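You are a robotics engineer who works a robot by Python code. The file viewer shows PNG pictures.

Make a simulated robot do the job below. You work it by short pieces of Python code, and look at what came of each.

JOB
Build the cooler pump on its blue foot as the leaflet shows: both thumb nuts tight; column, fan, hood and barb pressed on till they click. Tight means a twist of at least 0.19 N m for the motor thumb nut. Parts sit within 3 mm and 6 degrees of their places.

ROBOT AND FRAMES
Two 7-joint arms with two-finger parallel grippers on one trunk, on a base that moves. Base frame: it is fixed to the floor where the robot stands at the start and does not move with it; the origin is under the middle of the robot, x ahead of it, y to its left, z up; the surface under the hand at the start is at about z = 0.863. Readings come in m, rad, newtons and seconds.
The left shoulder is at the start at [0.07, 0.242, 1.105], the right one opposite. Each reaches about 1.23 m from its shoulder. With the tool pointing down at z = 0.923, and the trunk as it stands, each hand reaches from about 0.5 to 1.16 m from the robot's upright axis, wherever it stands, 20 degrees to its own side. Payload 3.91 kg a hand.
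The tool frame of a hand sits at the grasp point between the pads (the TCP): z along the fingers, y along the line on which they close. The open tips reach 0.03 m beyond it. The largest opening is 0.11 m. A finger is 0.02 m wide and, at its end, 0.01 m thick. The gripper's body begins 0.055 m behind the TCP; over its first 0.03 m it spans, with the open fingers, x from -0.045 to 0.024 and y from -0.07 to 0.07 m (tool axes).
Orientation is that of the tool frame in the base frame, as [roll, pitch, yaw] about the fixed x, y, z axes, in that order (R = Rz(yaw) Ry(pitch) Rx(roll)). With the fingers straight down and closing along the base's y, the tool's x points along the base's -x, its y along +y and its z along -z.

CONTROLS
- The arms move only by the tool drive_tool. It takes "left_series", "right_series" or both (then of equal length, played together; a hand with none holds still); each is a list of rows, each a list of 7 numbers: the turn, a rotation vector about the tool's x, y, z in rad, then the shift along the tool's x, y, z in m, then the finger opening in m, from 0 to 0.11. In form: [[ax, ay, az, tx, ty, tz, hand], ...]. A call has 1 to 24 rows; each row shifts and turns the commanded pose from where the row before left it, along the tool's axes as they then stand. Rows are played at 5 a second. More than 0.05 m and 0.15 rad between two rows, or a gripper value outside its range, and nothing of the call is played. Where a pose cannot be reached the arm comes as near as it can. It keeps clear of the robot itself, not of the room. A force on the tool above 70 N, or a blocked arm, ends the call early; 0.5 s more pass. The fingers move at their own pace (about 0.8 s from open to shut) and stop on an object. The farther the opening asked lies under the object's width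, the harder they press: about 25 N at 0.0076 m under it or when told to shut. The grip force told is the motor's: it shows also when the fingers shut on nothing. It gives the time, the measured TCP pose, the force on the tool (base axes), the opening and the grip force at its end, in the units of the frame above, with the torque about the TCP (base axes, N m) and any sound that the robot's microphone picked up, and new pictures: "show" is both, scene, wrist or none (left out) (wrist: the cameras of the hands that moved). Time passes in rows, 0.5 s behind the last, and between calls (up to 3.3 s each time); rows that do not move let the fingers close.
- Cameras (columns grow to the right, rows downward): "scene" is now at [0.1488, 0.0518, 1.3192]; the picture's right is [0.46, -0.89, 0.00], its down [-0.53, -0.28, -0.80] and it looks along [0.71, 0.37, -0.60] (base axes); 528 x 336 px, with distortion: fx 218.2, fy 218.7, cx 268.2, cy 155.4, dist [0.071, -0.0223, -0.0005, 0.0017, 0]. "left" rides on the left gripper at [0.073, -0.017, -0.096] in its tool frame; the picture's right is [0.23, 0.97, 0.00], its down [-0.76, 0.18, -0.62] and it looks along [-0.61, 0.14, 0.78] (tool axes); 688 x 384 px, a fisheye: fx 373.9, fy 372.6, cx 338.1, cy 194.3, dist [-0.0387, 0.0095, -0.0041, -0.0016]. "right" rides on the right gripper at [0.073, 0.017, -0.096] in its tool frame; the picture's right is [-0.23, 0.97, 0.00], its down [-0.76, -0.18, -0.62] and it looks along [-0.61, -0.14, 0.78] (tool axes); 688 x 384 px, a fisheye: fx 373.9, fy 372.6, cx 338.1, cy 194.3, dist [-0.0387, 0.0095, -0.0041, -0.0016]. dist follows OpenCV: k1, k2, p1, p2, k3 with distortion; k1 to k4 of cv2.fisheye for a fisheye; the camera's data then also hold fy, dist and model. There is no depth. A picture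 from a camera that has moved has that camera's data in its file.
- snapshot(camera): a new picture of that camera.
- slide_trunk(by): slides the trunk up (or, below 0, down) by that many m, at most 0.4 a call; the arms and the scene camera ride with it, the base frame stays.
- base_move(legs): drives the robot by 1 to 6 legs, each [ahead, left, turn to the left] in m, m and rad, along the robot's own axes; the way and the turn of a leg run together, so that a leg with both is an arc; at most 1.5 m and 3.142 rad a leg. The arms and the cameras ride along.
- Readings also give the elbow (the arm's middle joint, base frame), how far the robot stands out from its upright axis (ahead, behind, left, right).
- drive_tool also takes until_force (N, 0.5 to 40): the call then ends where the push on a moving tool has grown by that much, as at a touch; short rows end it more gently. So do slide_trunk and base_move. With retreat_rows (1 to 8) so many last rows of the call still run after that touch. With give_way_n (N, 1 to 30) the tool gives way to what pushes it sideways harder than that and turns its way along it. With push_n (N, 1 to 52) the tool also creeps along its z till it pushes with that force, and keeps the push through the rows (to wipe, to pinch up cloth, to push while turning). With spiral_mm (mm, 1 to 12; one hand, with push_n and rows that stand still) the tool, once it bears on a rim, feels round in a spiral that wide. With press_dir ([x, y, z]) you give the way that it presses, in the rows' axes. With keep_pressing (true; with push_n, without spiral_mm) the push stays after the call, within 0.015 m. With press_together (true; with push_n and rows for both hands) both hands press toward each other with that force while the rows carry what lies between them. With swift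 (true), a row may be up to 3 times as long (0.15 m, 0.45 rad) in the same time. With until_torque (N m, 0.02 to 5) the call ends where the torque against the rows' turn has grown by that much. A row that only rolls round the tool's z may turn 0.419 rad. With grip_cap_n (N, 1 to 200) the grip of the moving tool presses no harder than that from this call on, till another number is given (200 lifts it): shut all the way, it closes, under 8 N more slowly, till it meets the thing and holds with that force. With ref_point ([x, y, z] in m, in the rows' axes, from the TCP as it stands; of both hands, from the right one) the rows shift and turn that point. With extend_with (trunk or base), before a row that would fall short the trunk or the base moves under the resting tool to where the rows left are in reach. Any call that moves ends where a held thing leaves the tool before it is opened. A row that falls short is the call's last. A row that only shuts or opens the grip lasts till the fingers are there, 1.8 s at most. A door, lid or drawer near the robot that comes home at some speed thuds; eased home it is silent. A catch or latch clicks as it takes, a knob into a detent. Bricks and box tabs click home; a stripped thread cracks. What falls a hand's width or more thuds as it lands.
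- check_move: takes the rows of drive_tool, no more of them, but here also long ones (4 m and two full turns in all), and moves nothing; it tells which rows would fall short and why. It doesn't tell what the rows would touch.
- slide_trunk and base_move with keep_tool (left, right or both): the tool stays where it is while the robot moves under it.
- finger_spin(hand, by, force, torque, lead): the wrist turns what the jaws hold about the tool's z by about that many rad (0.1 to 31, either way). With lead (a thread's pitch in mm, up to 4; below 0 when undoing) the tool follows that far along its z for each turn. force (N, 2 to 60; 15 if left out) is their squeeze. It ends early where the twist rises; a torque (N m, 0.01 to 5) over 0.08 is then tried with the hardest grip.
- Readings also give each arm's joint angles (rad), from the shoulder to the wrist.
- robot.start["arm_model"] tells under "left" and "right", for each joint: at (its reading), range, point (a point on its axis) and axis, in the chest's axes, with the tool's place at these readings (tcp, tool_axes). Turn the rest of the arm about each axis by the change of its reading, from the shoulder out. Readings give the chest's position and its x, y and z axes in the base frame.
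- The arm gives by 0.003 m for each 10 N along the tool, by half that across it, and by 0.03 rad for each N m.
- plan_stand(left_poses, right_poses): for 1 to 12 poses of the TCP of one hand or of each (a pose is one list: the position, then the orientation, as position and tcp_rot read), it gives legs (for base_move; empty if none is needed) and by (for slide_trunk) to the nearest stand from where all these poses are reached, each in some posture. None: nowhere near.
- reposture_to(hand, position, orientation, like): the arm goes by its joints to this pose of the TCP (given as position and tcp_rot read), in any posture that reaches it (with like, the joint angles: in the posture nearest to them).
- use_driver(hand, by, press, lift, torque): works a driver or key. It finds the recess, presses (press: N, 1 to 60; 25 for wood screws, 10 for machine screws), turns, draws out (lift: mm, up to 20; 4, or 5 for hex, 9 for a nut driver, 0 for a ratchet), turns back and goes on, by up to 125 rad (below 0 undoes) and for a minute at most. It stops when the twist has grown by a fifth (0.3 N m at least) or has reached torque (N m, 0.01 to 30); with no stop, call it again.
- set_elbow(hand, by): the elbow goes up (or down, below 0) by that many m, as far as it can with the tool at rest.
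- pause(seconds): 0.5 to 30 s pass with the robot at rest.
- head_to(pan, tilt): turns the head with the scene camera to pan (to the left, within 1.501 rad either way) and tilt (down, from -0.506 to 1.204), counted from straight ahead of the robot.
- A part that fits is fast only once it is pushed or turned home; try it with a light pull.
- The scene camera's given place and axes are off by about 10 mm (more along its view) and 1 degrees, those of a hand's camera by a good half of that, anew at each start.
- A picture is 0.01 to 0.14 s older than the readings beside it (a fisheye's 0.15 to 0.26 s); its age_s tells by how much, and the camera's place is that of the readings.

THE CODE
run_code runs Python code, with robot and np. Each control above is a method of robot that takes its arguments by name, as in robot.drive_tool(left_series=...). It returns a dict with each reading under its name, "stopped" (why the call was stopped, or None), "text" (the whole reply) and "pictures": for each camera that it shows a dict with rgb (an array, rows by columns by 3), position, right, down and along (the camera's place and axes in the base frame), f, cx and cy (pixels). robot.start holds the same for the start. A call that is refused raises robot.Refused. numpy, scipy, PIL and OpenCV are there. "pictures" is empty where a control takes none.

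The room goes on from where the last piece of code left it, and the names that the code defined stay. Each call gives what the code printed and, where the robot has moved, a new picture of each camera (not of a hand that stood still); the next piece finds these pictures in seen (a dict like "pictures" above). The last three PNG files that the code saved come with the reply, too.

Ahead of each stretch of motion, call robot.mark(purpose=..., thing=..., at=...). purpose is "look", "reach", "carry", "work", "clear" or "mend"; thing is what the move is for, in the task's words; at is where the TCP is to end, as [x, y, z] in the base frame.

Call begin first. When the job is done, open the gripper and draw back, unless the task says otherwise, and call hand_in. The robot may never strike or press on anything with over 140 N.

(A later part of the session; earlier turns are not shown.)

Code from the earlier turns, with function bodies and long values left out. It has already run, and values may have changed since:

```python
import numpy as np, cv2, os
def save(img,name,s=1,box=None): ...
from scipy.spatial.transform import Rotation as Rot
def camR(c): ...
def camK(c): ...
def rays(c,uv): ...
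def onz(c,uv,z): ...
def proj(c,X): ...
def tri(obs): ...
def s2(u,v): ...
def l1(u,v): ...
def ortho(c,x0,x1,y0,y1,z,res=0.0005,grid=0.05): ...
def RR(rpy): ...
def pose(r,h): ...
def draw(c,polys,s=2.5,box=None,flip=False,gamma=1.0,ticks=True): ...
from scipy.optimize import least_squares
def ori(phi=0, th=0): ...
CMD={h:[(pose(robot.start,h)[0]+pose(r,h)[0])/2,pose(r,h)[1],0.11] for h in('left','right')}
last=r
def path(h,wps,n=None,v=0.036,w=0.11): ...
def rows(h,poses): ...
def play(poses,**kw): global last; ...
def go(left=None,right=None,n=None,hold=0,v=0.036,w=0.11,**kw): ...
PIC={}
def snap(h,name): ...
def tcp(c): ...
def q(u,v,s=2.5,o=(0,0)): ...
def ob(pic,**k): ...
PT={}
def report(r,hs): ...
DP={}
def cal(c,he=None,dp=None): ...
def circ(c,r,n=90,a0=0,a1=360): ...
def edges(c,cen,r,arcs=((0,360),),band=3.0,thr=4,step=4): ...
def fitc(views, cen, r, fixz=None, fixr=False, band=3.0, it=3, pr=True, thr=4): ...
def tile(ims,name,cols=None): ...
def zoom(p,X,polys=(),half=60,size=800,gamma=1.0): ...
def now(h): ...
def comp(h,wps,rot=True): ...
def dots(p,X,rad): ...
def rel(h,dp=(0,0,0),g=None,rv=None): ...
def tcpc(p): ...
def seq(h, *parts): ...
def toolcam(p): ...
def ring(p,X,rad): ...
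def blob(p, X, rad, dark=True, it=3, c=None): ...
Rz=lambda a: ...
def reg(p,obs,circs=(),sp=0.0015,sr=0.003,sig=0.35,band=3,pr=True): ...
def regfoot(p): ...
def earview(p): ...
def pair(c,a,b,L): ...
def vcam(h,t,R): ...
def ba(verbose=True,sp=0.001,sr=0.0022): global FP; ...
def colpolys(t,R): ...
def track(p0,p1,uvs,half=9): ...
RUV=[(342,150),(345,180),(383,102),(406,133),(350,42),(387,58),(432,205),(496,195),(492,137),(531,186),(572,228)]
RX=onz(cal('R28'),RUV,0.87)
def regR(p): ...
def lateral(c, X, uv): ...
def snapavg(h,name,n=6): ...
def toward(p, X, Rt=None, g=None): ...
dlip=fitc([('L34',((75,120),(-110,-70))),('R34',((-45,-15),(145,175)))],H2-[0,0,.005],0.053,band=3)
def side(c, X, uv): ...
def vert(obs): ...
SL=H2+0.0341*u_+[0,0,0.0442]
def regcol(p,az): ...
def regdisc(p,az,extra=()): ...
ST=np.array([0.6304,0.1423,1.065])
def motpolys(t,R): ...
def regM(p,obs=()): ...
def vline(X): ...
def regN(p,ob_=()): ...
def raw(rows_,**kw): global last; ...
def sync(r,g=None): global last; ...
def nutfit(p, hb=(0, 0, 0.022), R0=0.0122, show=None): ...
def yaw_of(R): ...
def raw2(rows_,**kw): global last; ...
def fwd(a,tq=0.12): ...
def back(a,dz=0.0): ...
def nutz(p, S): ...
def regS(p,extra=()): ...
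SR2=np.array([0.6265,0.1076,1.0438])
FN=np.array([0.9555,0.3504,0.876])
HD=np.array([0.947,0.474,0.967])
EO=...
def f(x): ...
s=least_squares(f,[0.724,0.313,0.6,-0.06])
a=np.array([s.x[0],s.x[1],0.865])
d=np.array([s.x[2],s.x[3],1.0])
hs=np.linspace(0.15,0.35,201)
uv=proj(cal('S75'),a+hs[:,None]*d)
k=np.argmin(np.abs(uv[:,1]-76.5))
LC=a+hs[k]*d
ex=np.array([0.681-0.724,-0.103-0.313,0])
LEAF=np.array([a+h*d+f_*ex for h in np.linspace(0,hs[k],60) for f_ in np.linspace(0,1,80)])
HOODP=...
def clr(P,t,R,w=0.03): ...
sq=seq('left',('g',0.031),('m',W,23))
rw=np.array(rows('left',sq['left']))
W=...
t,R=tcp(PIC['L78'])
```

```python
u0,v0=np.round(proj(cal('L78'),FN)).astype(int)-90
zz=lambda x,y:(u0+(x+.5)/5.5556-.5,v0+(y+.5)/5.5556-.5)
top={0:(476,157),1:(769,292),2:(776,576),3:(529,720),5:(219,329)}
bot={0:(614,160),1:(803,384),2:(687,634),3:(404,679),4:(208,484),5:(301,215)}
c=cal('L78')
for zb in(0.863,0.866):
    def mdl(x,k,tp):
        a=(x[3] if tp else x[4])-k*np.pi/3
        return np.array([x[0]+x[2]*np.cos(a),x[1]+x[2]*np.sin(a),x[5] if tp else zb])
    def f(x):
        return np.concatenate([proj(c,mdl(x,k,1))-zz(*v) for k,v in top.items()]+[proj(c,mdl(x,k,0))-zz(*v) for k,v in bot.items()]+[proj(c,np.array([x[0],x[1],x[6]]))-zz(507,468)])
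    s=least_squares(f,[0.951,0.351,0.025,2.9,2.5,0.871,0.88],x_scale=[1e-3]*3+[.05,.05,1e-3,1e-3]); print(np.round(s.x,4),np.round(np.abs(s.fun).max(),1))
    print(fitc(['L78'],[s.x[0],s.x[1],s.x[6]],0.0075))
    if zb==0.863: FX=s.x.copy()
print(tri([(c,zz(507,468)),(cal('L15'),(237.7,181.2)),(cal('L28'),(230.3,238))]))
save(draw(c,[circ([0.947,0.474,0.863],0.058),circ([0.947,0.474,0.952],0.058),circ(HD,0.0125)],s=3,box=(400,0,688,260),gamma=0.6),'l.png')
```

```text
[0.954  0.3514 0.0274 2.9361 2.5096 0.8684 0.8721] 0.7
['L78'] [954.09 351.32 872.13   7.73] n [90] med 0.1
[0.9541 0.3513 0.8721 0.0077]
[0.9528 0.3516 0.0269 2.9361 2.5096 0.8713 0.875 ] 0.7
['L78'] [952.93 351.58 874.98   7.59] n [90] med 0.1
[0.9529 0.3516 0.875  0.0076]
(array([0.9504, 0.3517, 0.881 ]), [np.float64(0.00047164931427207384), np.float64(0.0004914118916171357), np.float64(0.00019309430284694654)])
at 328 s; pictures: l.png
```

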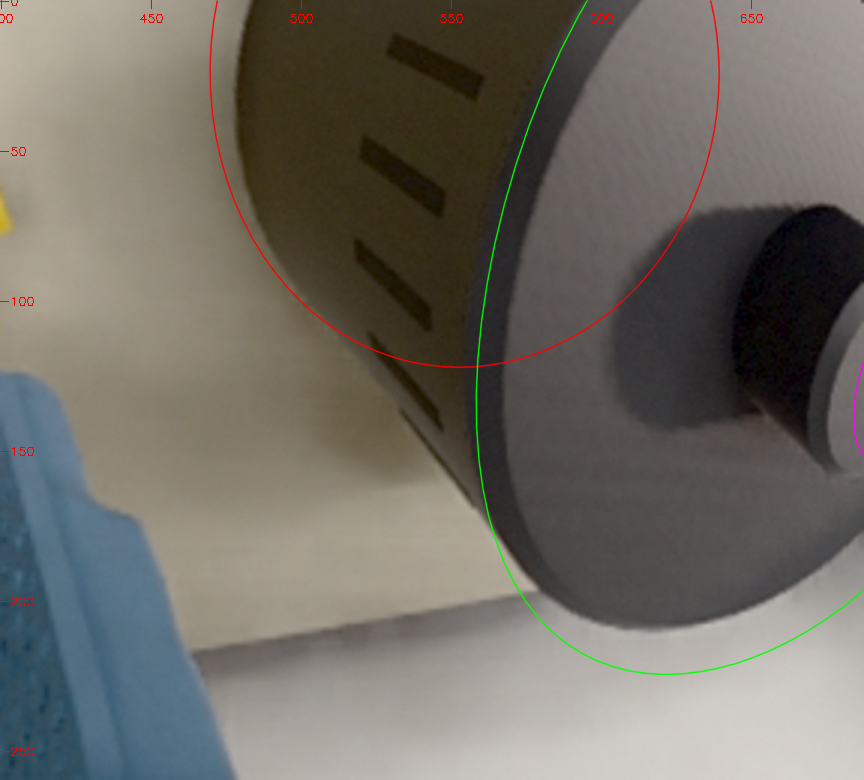

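```python
print('wall',onz(c,(300,243),0.863),onz(c,(500,208),0.863))
T=np.array([0.9527,0.3516,0.8972]); Rt=ori(-54,0)
print(clr(LEAF,T,Rt,0.066),clr(HOODP,T,Rt,0.066))
tm=0.5*(t+np.array(last['left_position']))
rv=Rot.from_matrix(Rt@R.T).as_rotvec()
w1=rel('left',T+[0,0,0.02]-tm,0.066,rv); w2=rel('left',T-tm,0.066,rv)
r=play(seq('left',('m',[w1],6),('m',[w2],5)),until_force=4,grip_cap_n=20)
snap('left','L79'); t,R=tcp(PIC['L79']); print(t,yaw_of(R),R[:,2])
save(zoom('L79',FN,[[t+R@[0,0,0.021]]],half=120,size=1000,gamma=1.0),'l.png')
```

```text
wall [1.0529 0.2878 0.863 ] [1.0619 0.4248 0.863 ]
{'f': np.float64(0.11957923353023737), 'b': np.float64(0.0715979333629973), 'w': np.float64(0.03449331056132096), 'c': np.float64(0.09343811416612821)} {'f': np.float64(0.03503139438954052), 'b': np.float64(0.02038243722958799), 'w': np.float64(0.04677908163837172), 'c': np.float64(0.033200549272480465)}
left p [0.9513 0.3533 0.9056] dp(mm) [ 1.  -0.5  5.9] dR(mrad) [-9.  3. -1.] F [0.5, 0.2, 0.9] T [0.01, 0.0, 0.02] w 0.0665 g 0.1 elb [0.5007, 0.5267, 1.2741]
   stopped: None {'left hand out of reach, approached as far as the arm can': 'row 10 (row 10: joint 1, 2 at its end (1 is at the shoulder); short by 0.005 m and 0.0 rad)'}
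[0.9505 0.3519 0.9052] -54.031225863872386 [-0.0016 -0.0081 -1.    ]
at 331 s; pictures: scene, left, l.png
```

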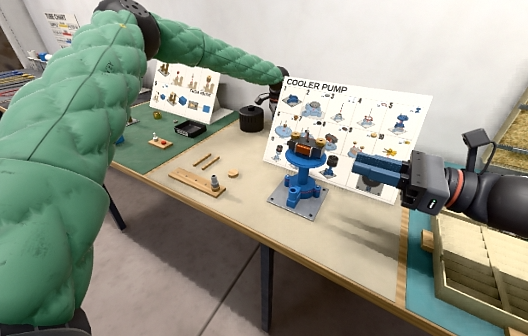

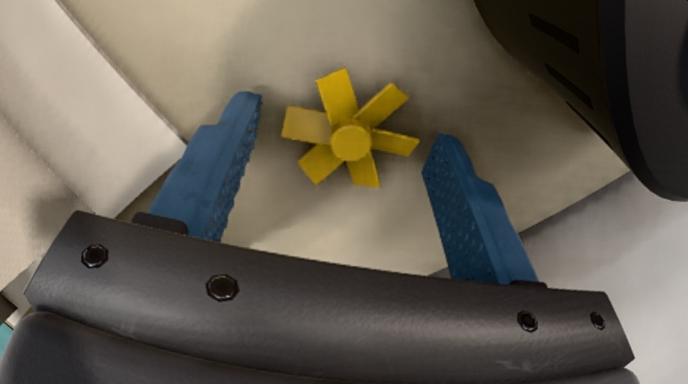

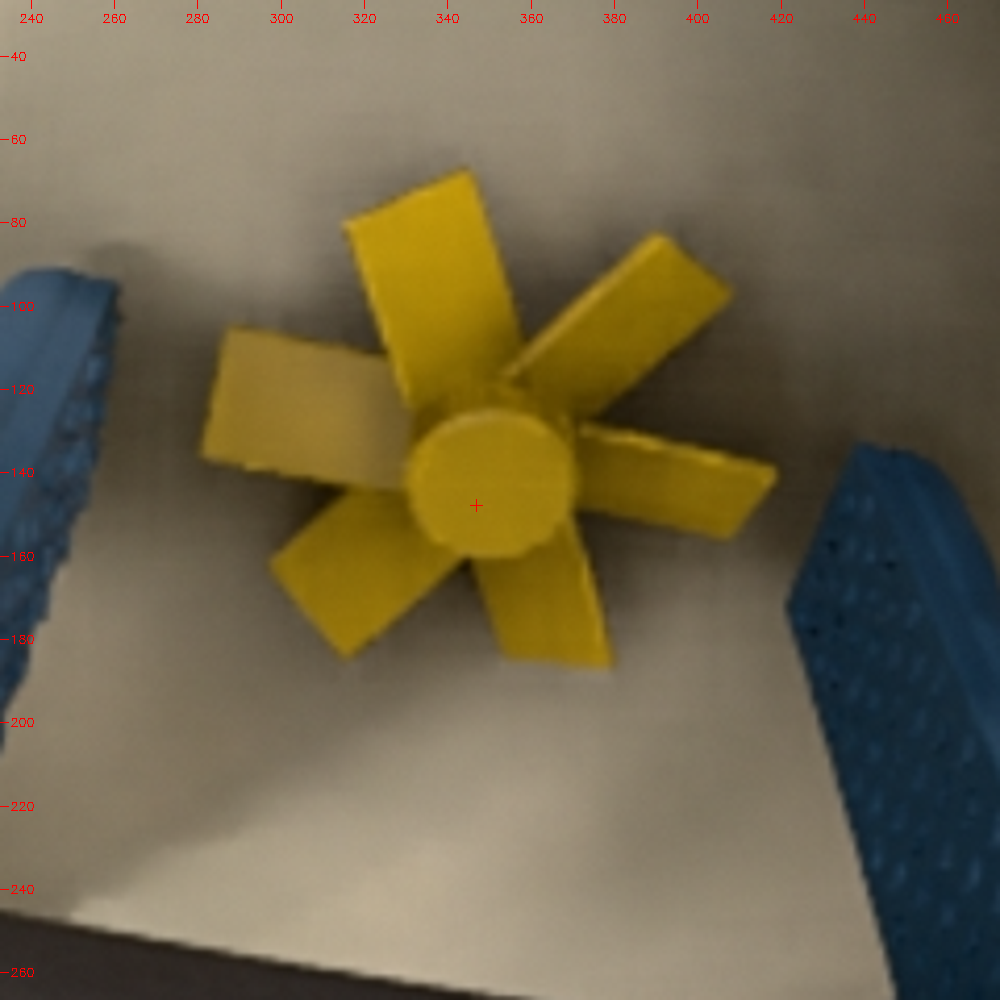

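```python
print(last['text'])
u1,v1=np.round(proj(cal('L79'),FN)).astype(int)-120
z1=lambda x,y:(u1+(x+.5)/4.16667-.5,v1+(y+.5)/4.16667-.5)
top1={0:(343,225),1:(659,233),2:(778,470),3:(613,667),4:(346,659),5:(201,456)}
bot1={0:(469,168),1:(735,292),2:(729,538),3:(504,658),4:(269,564),5:(228,326)}
def mdl(x,k,tp):
    a=(x[3] if tp else x[4])-k*np.pi/3
    return np.array([x[0]+x[2]*np.cos(a),x[1]+x[2]*np.sin(a),x[5] if tp else x[7]])
def f(x):
    o=[]
    for c_,z_,tp,bt,hc,sh in((cal('L78'),zz,top,bot,(507,468),np.r_[x[8:10],0]),(cal('L79'),z1,top1,bot1,(491,483),np.zeros(3))):
        o+=[proj(c_,mdl(x,k,1)+sh)-z_(*v) for k,v in tp.items()]+[proj(c_,mdl(x,k,0)+sh)-z_(*v) for k,v in bt.items()]+[proj(c_,np.array([x[0],x[1],x[6]])+sh)-z_(*hc)]
    return np.concatenate(o+[x[8:10]/0.001*0.4])
s=least_squares(f,np.r_[FX,0.863,0,0],x_scale=[1e-3]*3+[.05,.05]+[1e-3]*5); print(np.round(s.x,4),np.round(np.abs(s.fun).max(),1)); FY=s.x
print(fitc(['L79'],[FY[0],FY[1],FY[6]],0.0075), R.T@(np.array([FY[0],FY[1],FY[6]])-t))
for j in robot.start['arm_model']['left']: print(j if isinstance(j,str) else j)
```

```text
time_s: 331.0
left_position: [0.9513, 0.3533, 0.9056]
left_tcp_rot: [-3.136, 0.005, 2.202]
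left_ft_force: [0.5, 0.2, 0.9]
left_torque: [0.01, 0.0, 0.02]
left_width: 0.0665
left_grip_force: 0.1
left_joint angles: [-1.14, 2.545, 0.768, 1.285, 2.103, -1.178, -0.504]
left_elbow: [0.5007, 0.5267, 1.2741]
left hand out of reach, approached as far as the arm can: row 10 (row 10: joint 1, 2 at its end (1 is at the shoulder); short by 0.005 m and 0.0 rad)
right_position: [0.5189, -0.0055, 1.0789]
right_tcp_rot: [0.427, -1.568, -2.087]
right_ft_force: [0.7, 0.3, -0.4]
right_torque: [0.01, 0.01, 0.0]
right_width: 0.0262
right_grip_force: 0.1
right_joint angles: [1.569, 1.016, -1.627, 2.449, -2.498, -0.063, 0.871]
right_elbow: [0.386, -0.6837, 1.1033]
left joints allow a turn about the tool's z of: [2.443, -3.491]
trunk travel left (down, up): [-0.55, 0.39]
robot x, y, heading: [-0.0011, -0.002, 0.004]
stands out: [1.014, 0.27, 0.623, 0.762]
chest position: [0.01, -0.0004, 1.1047]
chest axes: [[1.0, 0.0, -0.0097], [0.0, 1.0, 0.0002], [0.0097, -0.0002, 1.0]]
head pan, tilt: [0.422, 0.552]
[ 0.9512  0.3529  0.0261  2.9324  2.5096  0.8769  0.8807  0.8716 -0.0006 -0.0008] 0.9
['L79'] [951.42 352.68 880.66   7.54] n [89] med 0.09
[0.9514 0.3527 0.8807 0.0075] [0.0005 0.0013 0.0245]
at
range
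point
axis
slides
tcp
tool_axes
at 331 s; pictures: none, as the robot has not moved
```

```python
r=robot.slide_trunk(by=-0.0065,until_force=5); sync(r,0.066); CMD['right'][0],CMD['right'][1]=pose(r,'right'); print(r['chest position'])
snap('left','L80'); t,R=tcp(PIC['L80']); print(t,R[:,2])
x=fitc(['L80'],[FY[0],FY[1],0.881],0.0075,band=6); print(R.T@(x[:3]-t))
```

```text
left p [0.9489 0.3525 0.8986] dp(mm) [0. 0. 0.] dR(mrad) [0. 0. 0.] F [-0.6, -0.5, -0.7] T [0.0, 0.02, -0.03] w 0.0665 g 0.1 elb [0.5002, 0.5244, 1.2686]
   yaw -53.9 z axis [-0.003  -0.0071 -1.    ] None t 332.2
[0.0113, -0.0, 1.0981]
[0.9503 0.3515 0.8981] [ 0.0002 -0.0055 -1.    ]
['L80'] [950.33 354.35 881.     7.35] n [90] med 0.1
[0.0023 0.0017 0.0171]
at 332 s; pictures: scene, right, left
```

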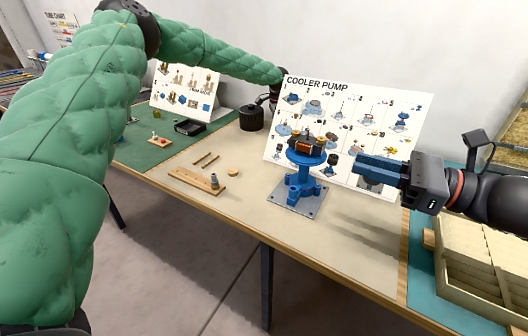

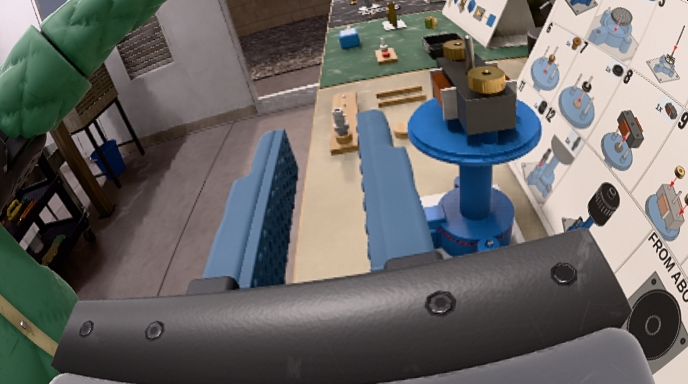

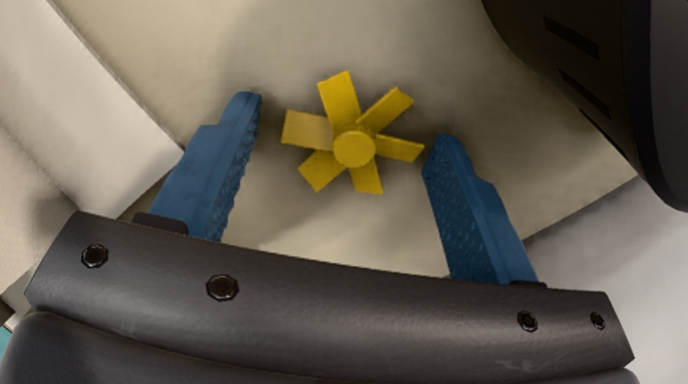

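```python
r=raw2([[0,0,0,0.0004,0.0008,0,0.062],[0,0,0,0.0003,0.0007,0,0.059],[0,0,0,0,0,0,0.059],[0,0,0,0,0,0,0.035]],grip_cap_n=18)
snap('left','L81'); t,R=tcp(PIC['L81']); print(t,R[:,2])
x=fitc(['L81'],[FY[0],FY[1],0.881],0.0075,band=6); print(R.T@(x[:3]-t))
save(zoom('L81',x[:3],[circ(x[:3],x[3])],half=100,size=1000,gamma=1.0),'l.png'); print(np.round(proj(cal('L81'),x[:3])))
```

```text
t 333.7 p [0.951, 0.3548, 0.8992] yaw -53.9 F [0.5, 0.8, 0.5] T [0.01, -0.01, 0.0] w 0.053 16.9 [2.443, -3.491] None None
[0.9507 0.3541 0.8986] [-0.002  -0.0037 -1.    ]
['L81'] [949.47 353.97 881.     7.36] n [90] med 0.1
[ 0.0006 -0.0011  0.0176]
[345. 151.]
at 334 s; pictures: scene, left, l.png
```

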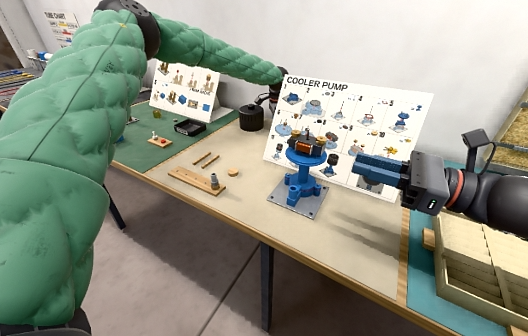

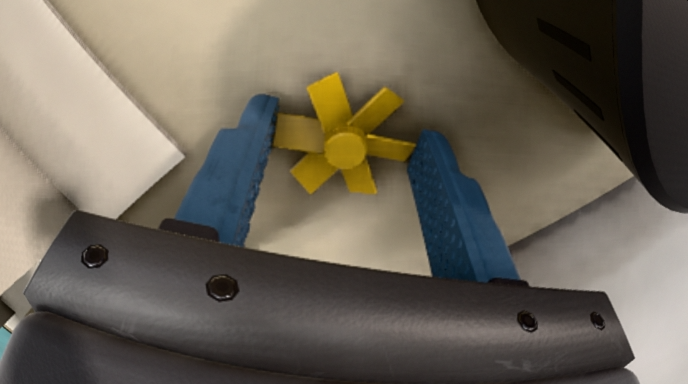

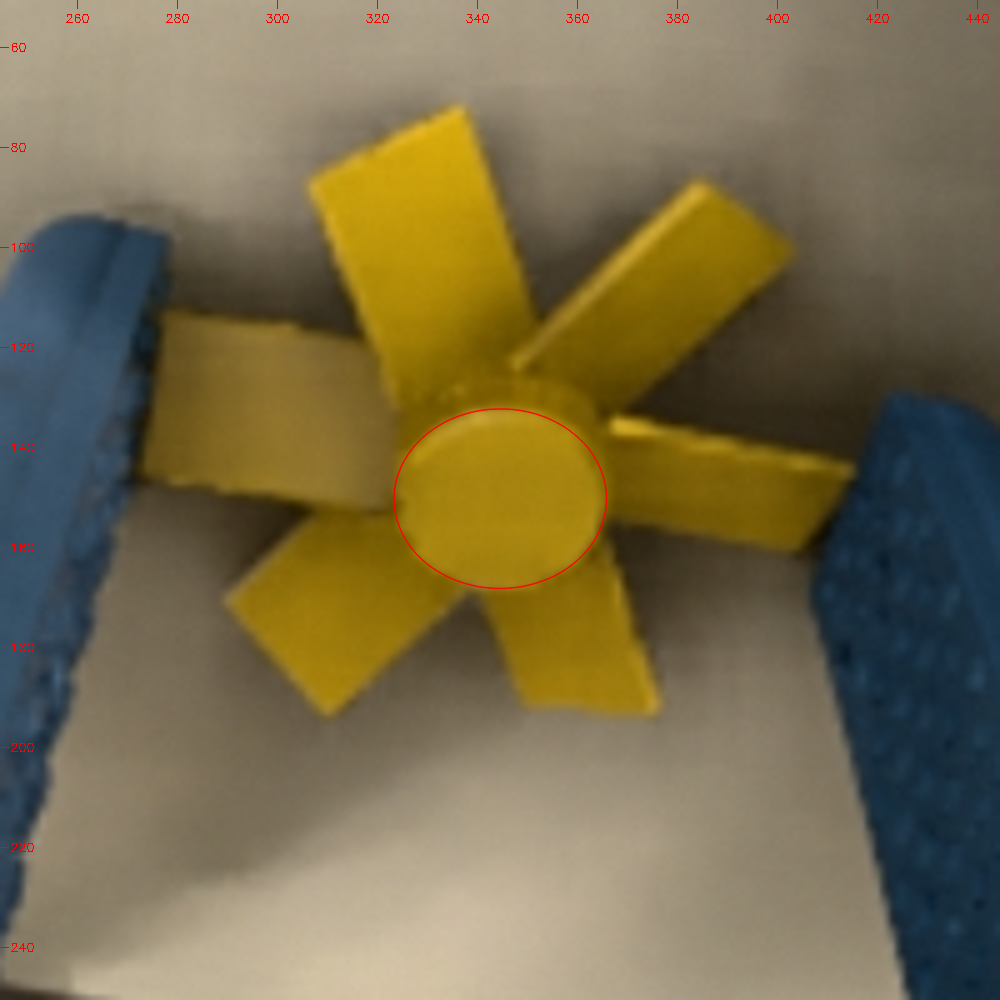

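```python
z2=lambda x,y:(245+(x+.5)/5-.5,51+(y+.5)/5-.5)
top2={0:(306,184),1:(699,177),2:(857,467),3:(662,715),4:(328,718),5:(137,480)}
bot2={0:(463,103),1:(797,249),2:(800,553),3:(526,705),4:(223,600),5:(163,310)}
c=cal('L81')
for zb in(0.861,0.863,0.866,0.869,0.8716):
    def f(x):
        x=np.r_[x,zb]
        return np.concatenate([proj(c,mdl(x,k,1))-z2(*v) for k,v in top2.items()]+[proj(c,mdl(x,k,0))-z2(*v) for k,v in bot2.items()]+[proj(c,np.array([x[0],x[1],x[6]]))-z2(500,499)])
    s=least_squares(f,FY[:7],x_scale=[1e-3]*3+[.05,.05,1e-3,1e-3]); x=s.x
    h=fitc(['L81'],[x[0],x[1],x[6]],0.0075,pr=False)
    print(zb,np.round(x,4),'across',round(2*x[2]*np.cos((x[3]-x[4])/2),4),'hubR',round(h[3],5),'tool',R.T@(h[:3]-t),np.round(np.abs(s.fun).max(),1))
for p in('L78','L79','L80','L81'):
    print(p,PIC[p].get('age_s'),tcp(PIC[p])[0][2],[round(fitc([p],np.ravel(onz(cal(p),uv,z)),0.0076,pr=False)[3]*1e3,2) for z in(0.872,0.876,0.881) for uv in[{'L78':zz(507,468),'L79':z1(491,483),'L80':(354.5,149),'L81':z2(500,499)}[p]]])
```

```text
0.861 [0.9538 0.3501 0.0282 2.9616 2.532  0.867  0.8713] across 0.0551 hubR 0.00802 tool [-0.0051  0.0005  0.0272] 1.4
0.863 [0.953  0.3509 0.0278 2.9616 2.532  0.8689 0.8732] across 0.0542 hubR 0.0079 tool [-0.004   0.0002  0.0254] 1.4
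0.866 [0.9517 0.352  0.0271 2.9616 2.532  0.8718 0.8759] across 0.053 hubR 0.00772 tool [-0.0024 -0.0003  0.0226] 1.4
0.869 [0.9504 0.3531 0.0265 2.9616 2.532  0.8746 0.8787] across 0.0517 hubR 0.00753 tool [-0.0007 -0.0007  0.0199] 1.4
0.8716 [0.9492 0.354  0.0259 2.9616 2.532  0.8771 0.8811] across 0.0506 hubR 0.00737 tool [ 0.0007 -0.0011  0.0175] 1.4
L78 0.235 0.9462776338609666 [np.float64(7.73), np.float64(7.55), np.float64(7.31)]
L79 0.232 0.9052132664417448 [np.float64(8.1), np.float64(7.84), np.float64(7.52)]
L80 0.241 0.8980852307217094 [np.float64(7.95), np.float64(7.69), np.float64(7.35)]
L81 0.238 0.8985704472336816 [np.float64(7.98), np.float64(7.71), np.float64(7.38)]
at 334 s; pictures: none, as the robot has not moved
```

```python
robot.mark(purpose='carry',thing='fan',at=[0.6304,0.140,1.092])
HB=np.array([-0.0024,-0.0002,0.0226]); Rt=Rz(-31)@R
T=ST+[0,0,0.019]-Rt@HB; print(T)
W=comp('left',[((0.9507,0.354,0.915),R,None),((0.951,0.358,0.995),R,None),((0.93,0.41,1.045),R,None),((0.80,0.43,1.10),Rz(-8)@R,None),((0.66,0.25,1.135),Rz(-24)@R,None),(T+[0,0,0.023],Rt,None),(T+[0,0,0.013],Rt,None),(T,Rt,None)])
sq=seq('left',('m',W[:-1],21),('m',W[-1:],3))
print([round(float(min(clr(LEAF,p,R_,0.053).values())),3) for p,R_,g in sq['left']]); print([round(float(min(clr(HOODP,p,R_,0.053).values())),3) for p,R_,g in sq['left']])
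rw=np.array(rows('left',sq['left'])); print(np.round(np.linalg.norm(rw[:,3:6],axis=1),3))
assert min(min(clr(LEAF,p,R_,0.053).values()) for p,R_,g in sq['left'])>0.022
r=play(sq)
snap('left','L82'); snap('right','R82')
t,R=tcp(PIC['L82']); X=t+R@HB; print(t,R[:,2],X-ST)
ply=[circ(X,0.0077),circ(ST,0.003),circ(dlip[:3],dlip[3])]
tile([draw(cal('L82'),ply,s=3,box=(170,0,520,260),gamma=0.8),zoom('R82',ST+[0,0,-0.005],ply,half=45,size=780,gamma=0.7)],'a.png')
```

```text
[0.6305 0.1448 1.1066]
[0.038, 0.047, 0.045, 0.033, 0.04, 0.047, 0.047, 0.064, 0.092, 0.112, 0.119, 0.112, 0.104, 0.1, 0.11, 0.122, 0.13, 0.137, 0.14, 0.138, 0.134, 0.133, 0.129, 0.127]
[0.019, 0.033, 0.031, 0.032, 0.04, 0.049, 0.064, 0.085, 0.108, 0.127, 0.146, 0.171, 0.198, 0.228, 0.259, 0.289, 0.318, 0.354, 0.382, 0.386, 0.383, 0.382, 0.379, 0.379]
[0.007 0.022 0.038 0.033 0.037 0.036 0.03  0.039 0.041 0.034 0.028 0.033 0.039 0.042 0.042 0.039 0.038 0.047 0.035 0.007 0.008 0.003 0.008 0.003]
left p [0.6291 0.1444 1.1031] dp(mm) [-1.6 -1.  -4.1] dR(mrad) [ 2. -3.  0.] F [1.1, -1.0, -0.9] T [-0.04, 0.01, 0.03] w 0.0528 g 16.4 elb [0.3732, 0.5687, 1.4108]
[0.629  0.1422 1.104 ] [ 0.     -0.0033 -1.    ] [-0.0014 -0.0026  0.0164]
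at 339 s; pictures: scene, left
```

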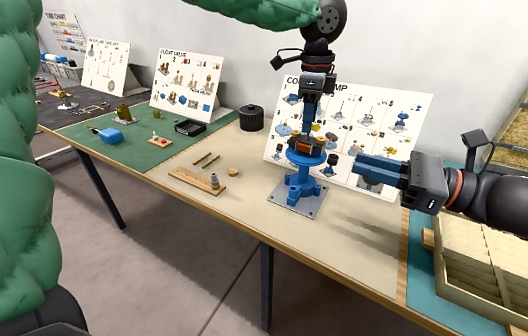

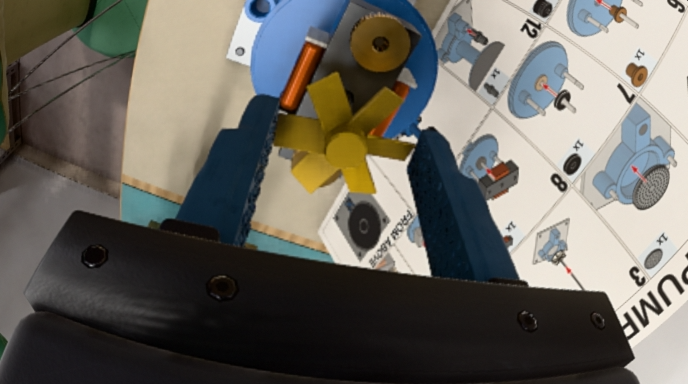

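View /workdir/runs/start0/a.png

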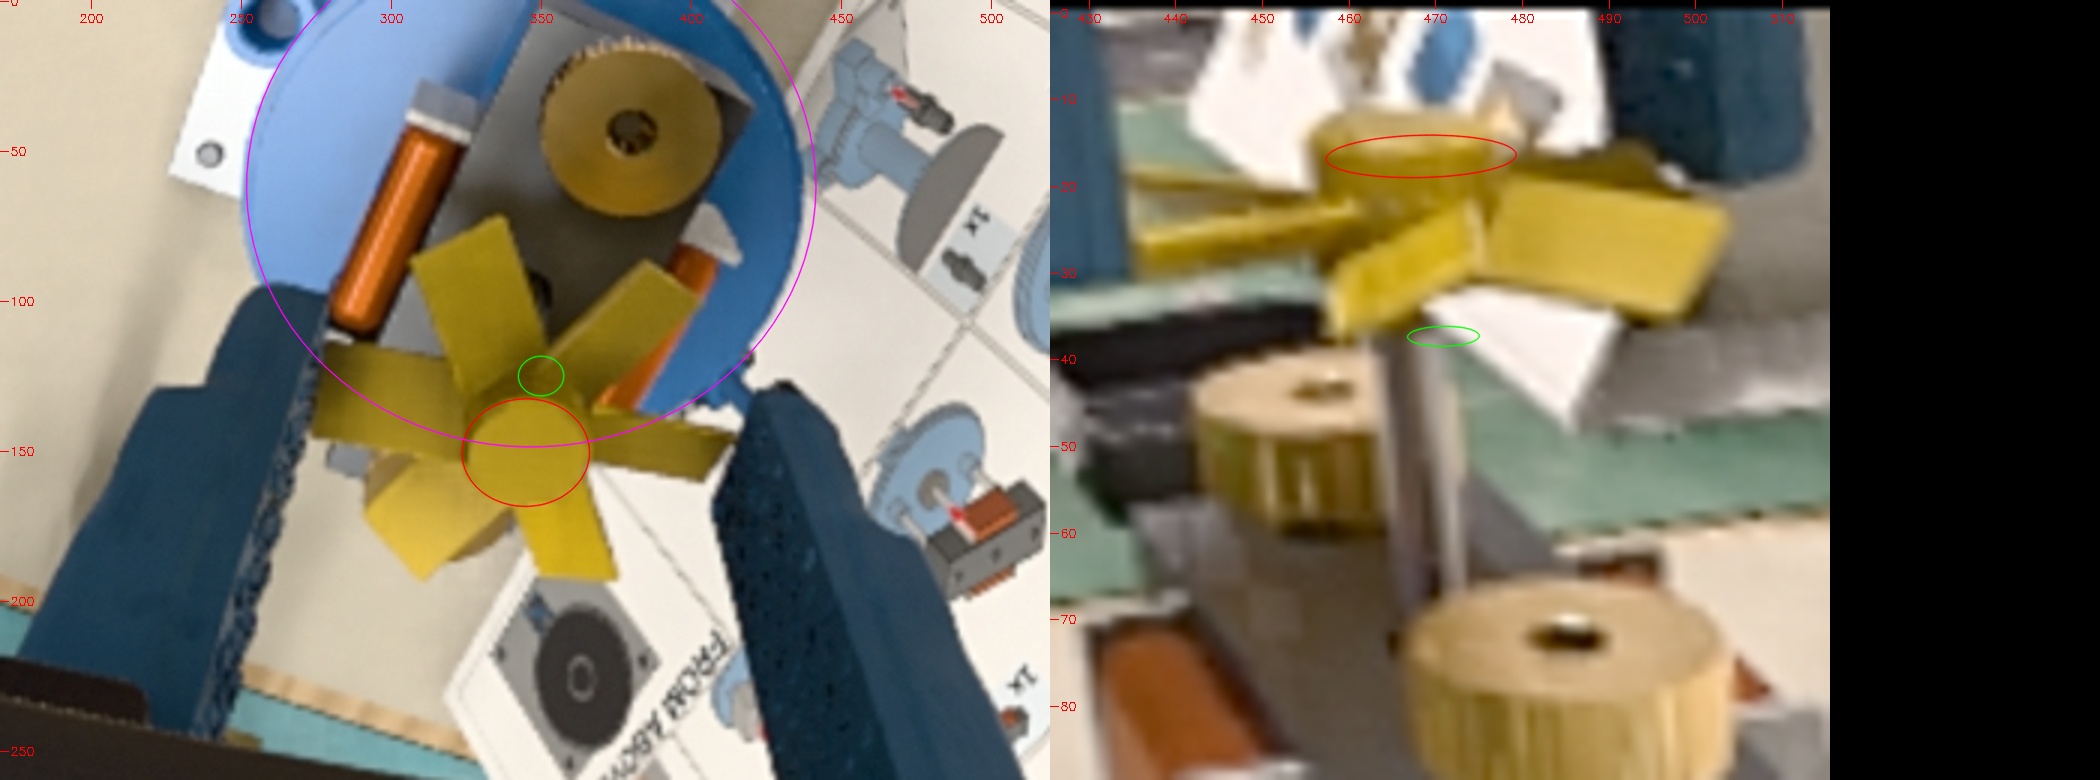

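```python
print(RUV,RX)
o=track('R28','R82',RUV); print(o)
```

```text
[(342, 150), (345, 180), (383, 102), (406, 133), (350, 42), (387, 58), (432, 205), (496, 195), (492, 137), (531, 186), (572, 228)] [[0.5174 0.3624 0.87  ]
 [0.5135 0.2886 0.87  ]
 [0.6039 0.4885 0.87  ]
 [0.6141 0.368  0.87  ]
 [0.6007 0.9293 0.87  ]
 [0.6614 0.7187 0.87  ]
 [0.6034 0.2043 0.87  ]
 [0.6779 0.1941 0.87  ]
 [0.7254 0.3085 0.87  ]
 [0.7143 0.1777 0.885 ]
 [0.7248 0.1042 0.885 ]]
[[340.6    145.6      0.9682]
 [348.6    175.      -0.1063]
 [381.6     98.6      0.9286]
 [401.     128.2      0.8353]
 [349.2     39.8      0.9943]
 [386.2     55.2      0.9678]
 [429.6    200.       0.56  ]
 [501.     190.4      0.5465]
 [487.4    132.       0.351 ]
 [530.8    181.       0.9629]
 [572.4    223.       0.8588]]
at 339 s; pictures: none, as the robot has not moved
```

```python
def regR2(p,ref='R75',extra=()):
    a=cv2.cvtColor(PIC[ref]['rgb'],cv2.COLOR_RGB2GRAY).astype(np.float32); b=cv2.cvtColor(PIC[p]['rgb'],cv2.COLOR_RGB2GRAY).astype(np.float32)
    DP.pop(p,None); obs=[]; half=9
    for X in list(RX)+list(extra):
        e=proj(cal(ref),X); u,v=np.round(e).astype(int); u2,v2=np.round(proj(cal(p),X)).astype(int)
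        T=a[v-half:v+half+1,u-half:u+half+1]; S=b[v2-half-7:v2+half+8,u2-half-7:u2+half+8]
        m=cv2.matchTemplate(cv2.resize(S,None,fx=5,fy=5,interpolation=cv2.INTER_CUBIC),cv2.resize(T,None,fx=5,fy=5,interpolation=cv2.INTER_CUBIC),cv2.TM_CCOEFF_NORMED)
        _,mx,_,l=cv2.minMaxLoc(m)
        if mx>0.93: obs.append((np.array(X),(u2+l[0]/5-7+e[0]-u,v2+l[1]/5-7+e[1]-v)))
    reg(p,obs,sig=0.25)
NL=np.array([SL[0],SL[1],1.0493]); NR=np.array([SR2[0],SR2[1],1.0498])
regR2('R82',extra=[NL-[0,0,0.005],NR,np.array([0.608,0.1002,1.011]),np.array([0.642,0.096,1.011])])
c=cal('L82'); xn=fitc(['L82'],np.ravel(onz(c,(380,43.5),1.0495)),0.0122); uvn=proj(c,xn[:3])
reg('L82',[('pl_NL',blob('L82',PT['pl_NL'],0.0042)) if np.linalg.norm(proj(c,PT['pl_NL'])-(239,51))<10 else ('pl_NR',blob('L82',PT['pl_NR'],0.0042)),(NL,uvn)],[(dlip[:3],dlip[3],((-15,45),(165,215)))],sr=0.003,band=4)
c=cal('L82'); t,R=tcpc('L82'); xh=fitc(['L82'],t+R@HB,0.0077); uvh=proj(c,xh[:3])
Xt,e=tri([(c,uvh),(cal('R82'),(466.0,14.0))]); print(Xt,Xt-ST,e,R.T@(Xt-t),R[:,2])
ply=[circ(Xt,0.0076),circ(ST,0.003),circ(dlip[:3],dlip[3]),circ(NL,0.0122),circ(NR,0.0122),circ([ST[0],ST[1],1.0367],0.0045)]
tile([draw(cal('L82'),ply,s=4.5,box=(210,0,460,200),gamma=0.7),zoom('R82',ST+[0,0,-0.005],ply,half=45,size=900,gamma=0.7)],'l.png')
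```

```text
reg R82 [ 2.8 -0.2 -0.7 -2.3  3.8 -0.4] [-0.1 -0.2 -0.2 -0.1 -0.  -0.1  0.4  0.   0.   0.1 -0.  -0.   0.5  0.1  0.1  0.2 -0.7  4.1  0.1 -0.3 -0.1 -0.1] [] 
['L82'] [ 632.68  174.13 1049.5    12.01] n [88] med 0.06
reg L82 [ 0.3  2.1  2.1  3.3 -3.2 -0.9] [ 0.9 -0.1  0.3  0. ] [28] 0.07
['L82'] [ 629.72  142.14 1083.41    7.91] n [64] med 0.08
[0.6304 0.1408 1.0814] [ 0.     -0.0015  0.0164] [np.float64(0.0002983139248441368), np.float64(0.00029831392484411674)] [-0.0038  0.0005  0.0246] [ 0.0033  0.     -1.    ]
at 339 s; pictures: none, as the robot has not moved
```

View /workdir/runs/start0/l.png

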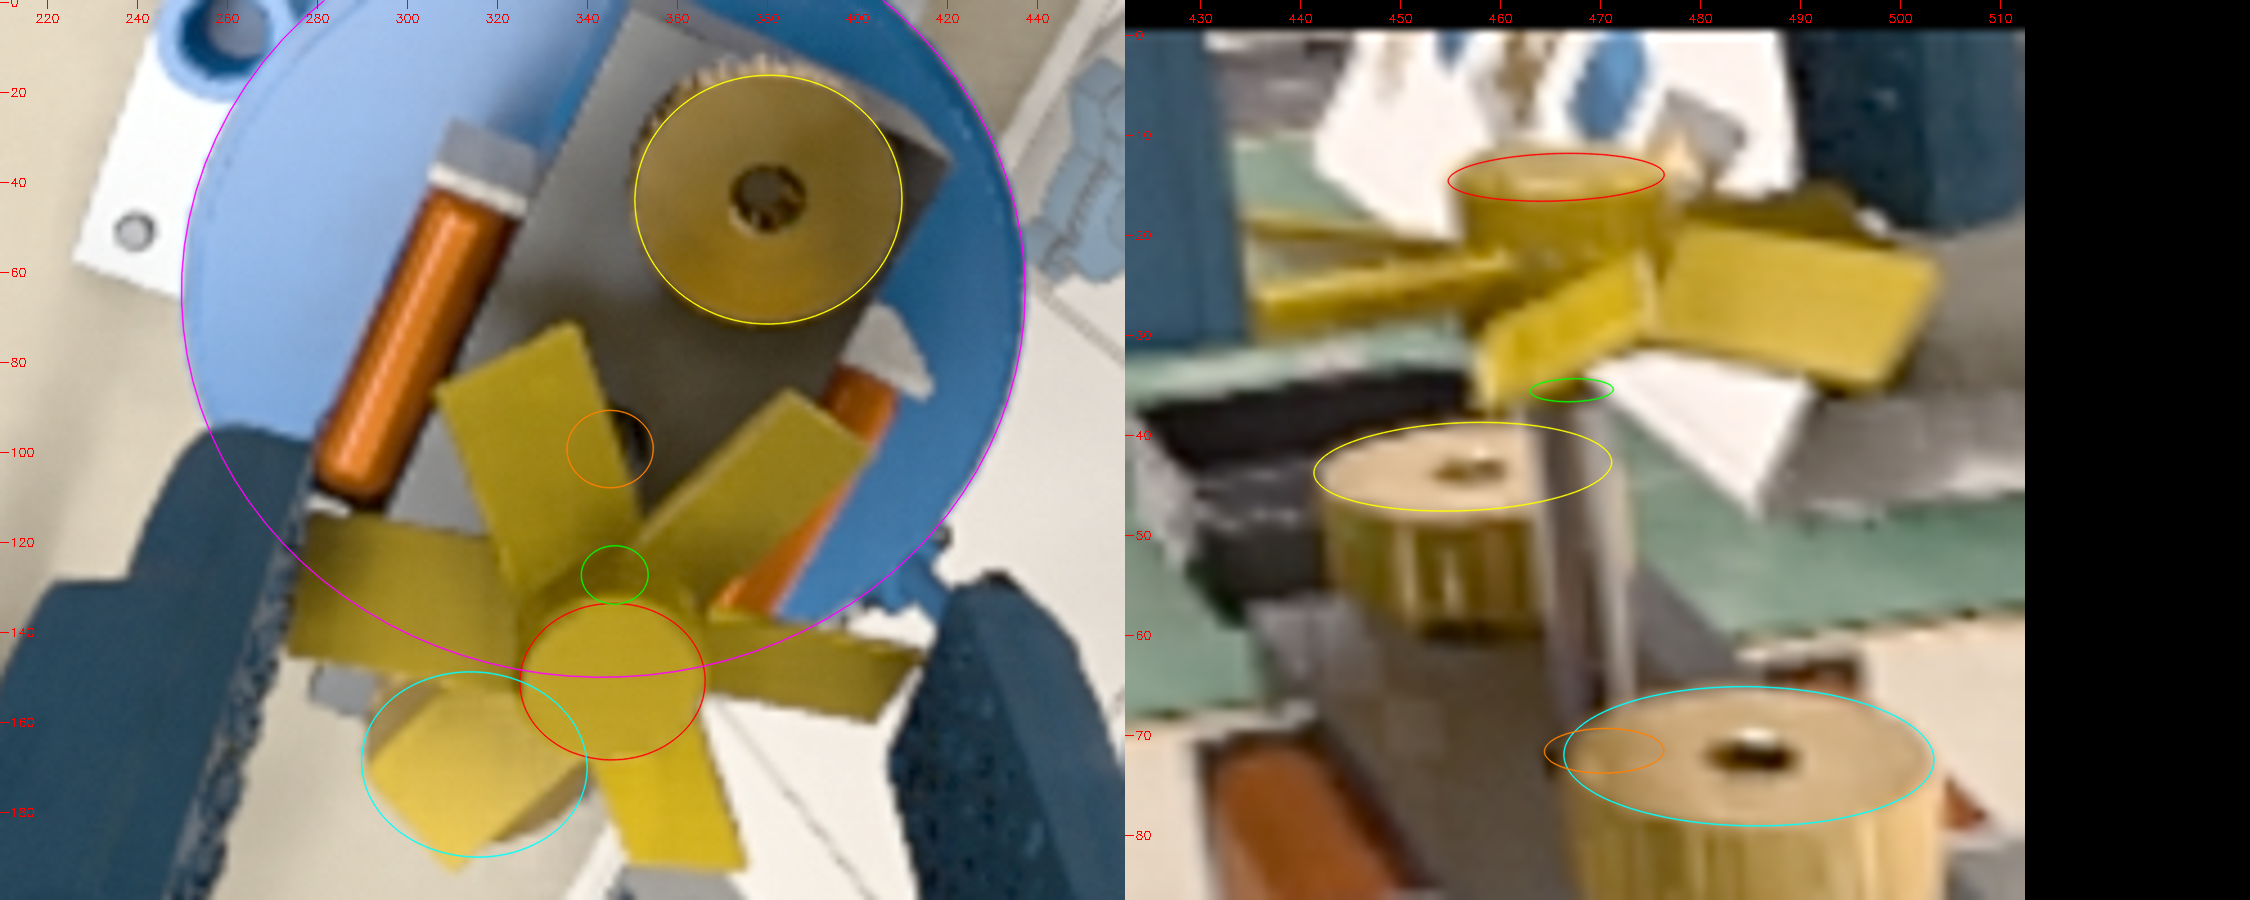

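```python
HB=np.array([-0.0038,0.0003,0.0246])
r=play(seq('left',('m',[rel('left',(-0.0003,0.0014,-0.0025))],3),('m',[rel('left',(-0.0003,0.0014,-0.0145))],7)),until_force=4)
def fanlook(n):
    global t,R,X
    L,R_='L%s'%n,'R%s'%n
    snap('left',L); snap('right',R_)
    regR2(R_,ref='R82',extra=[NR,np.array([0.608,0.1002,1.011]),np.array([0.642,0.096,1.011])])
    c=cal(L); 
    reg(L,[('pl_NR',blob(L,PT['pl_NR'],0.0042))],[(dlip[:3],dlip[3],((-15,45),(165,205)))],sr=0.003,band=5)
    t,R=tcpc(L); X=t+R@HB; print(t,X-ST,R[:,2])
    ply=[circ(X,0.0076),circ(ST,0.003),circ(dlip[:3],dlip[3]),circ(NL,0.0122)]
    tile([draw(cal(L),ply,s=4,box=(210,0,460,200),gamma=0.7),zoom(R_,ST+[0,0,-0.005],ply,half=45,size=800,gamma=0.7)],'l.png')
fanlook(83)
```

```text
left p [0.6294 0.1461 1.0932] dp(mm) [-1.  -0.7  0.5] dR(mrad) [ 2. -8. -1.] F [-0.3, -0.1, 1.0] T [-0.01, -0.14, -0.01] w 0.0528 g 16.4 elb [0.3774, 0.5676, 1.4041]
   stopped: stopped in row 9 (left hand): the force on the tool changed by as much as was asked; the commanded pose now lies on the row's line, as far along as the tool got {'heard': 'snap', 'stopped in row 9 (left hand)': "the force on the tool changed by as much as was asked; the commanded pose now lies on the row's line, as far along as the tool got"}
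reg R83 [ 2.6 -0.1 -0.6 -2.5  3.4 -0.3] [-0.1 -0.   0.1 -0.   0.1 -0.  -0.1  0.2  0.1 -0.  -0.1 -0.   0.1  0.  -0.1  0.   0.1  0.  -0.1  0.  -0.1  0.   0.2  0.  -0.  -0.2] [] 
reg L83 [ 0.1  0.9 -1.1  3.6 -6.1  0.4] [ 0.5 -0.1] [25] 0.1
[0.6289 0.1463 1.0935] [-0.0006  0.0002  0.0039] [ 0.0111  0.0009 -0.9999]
at 341 s; pictures: scene, right, left, l.png
```

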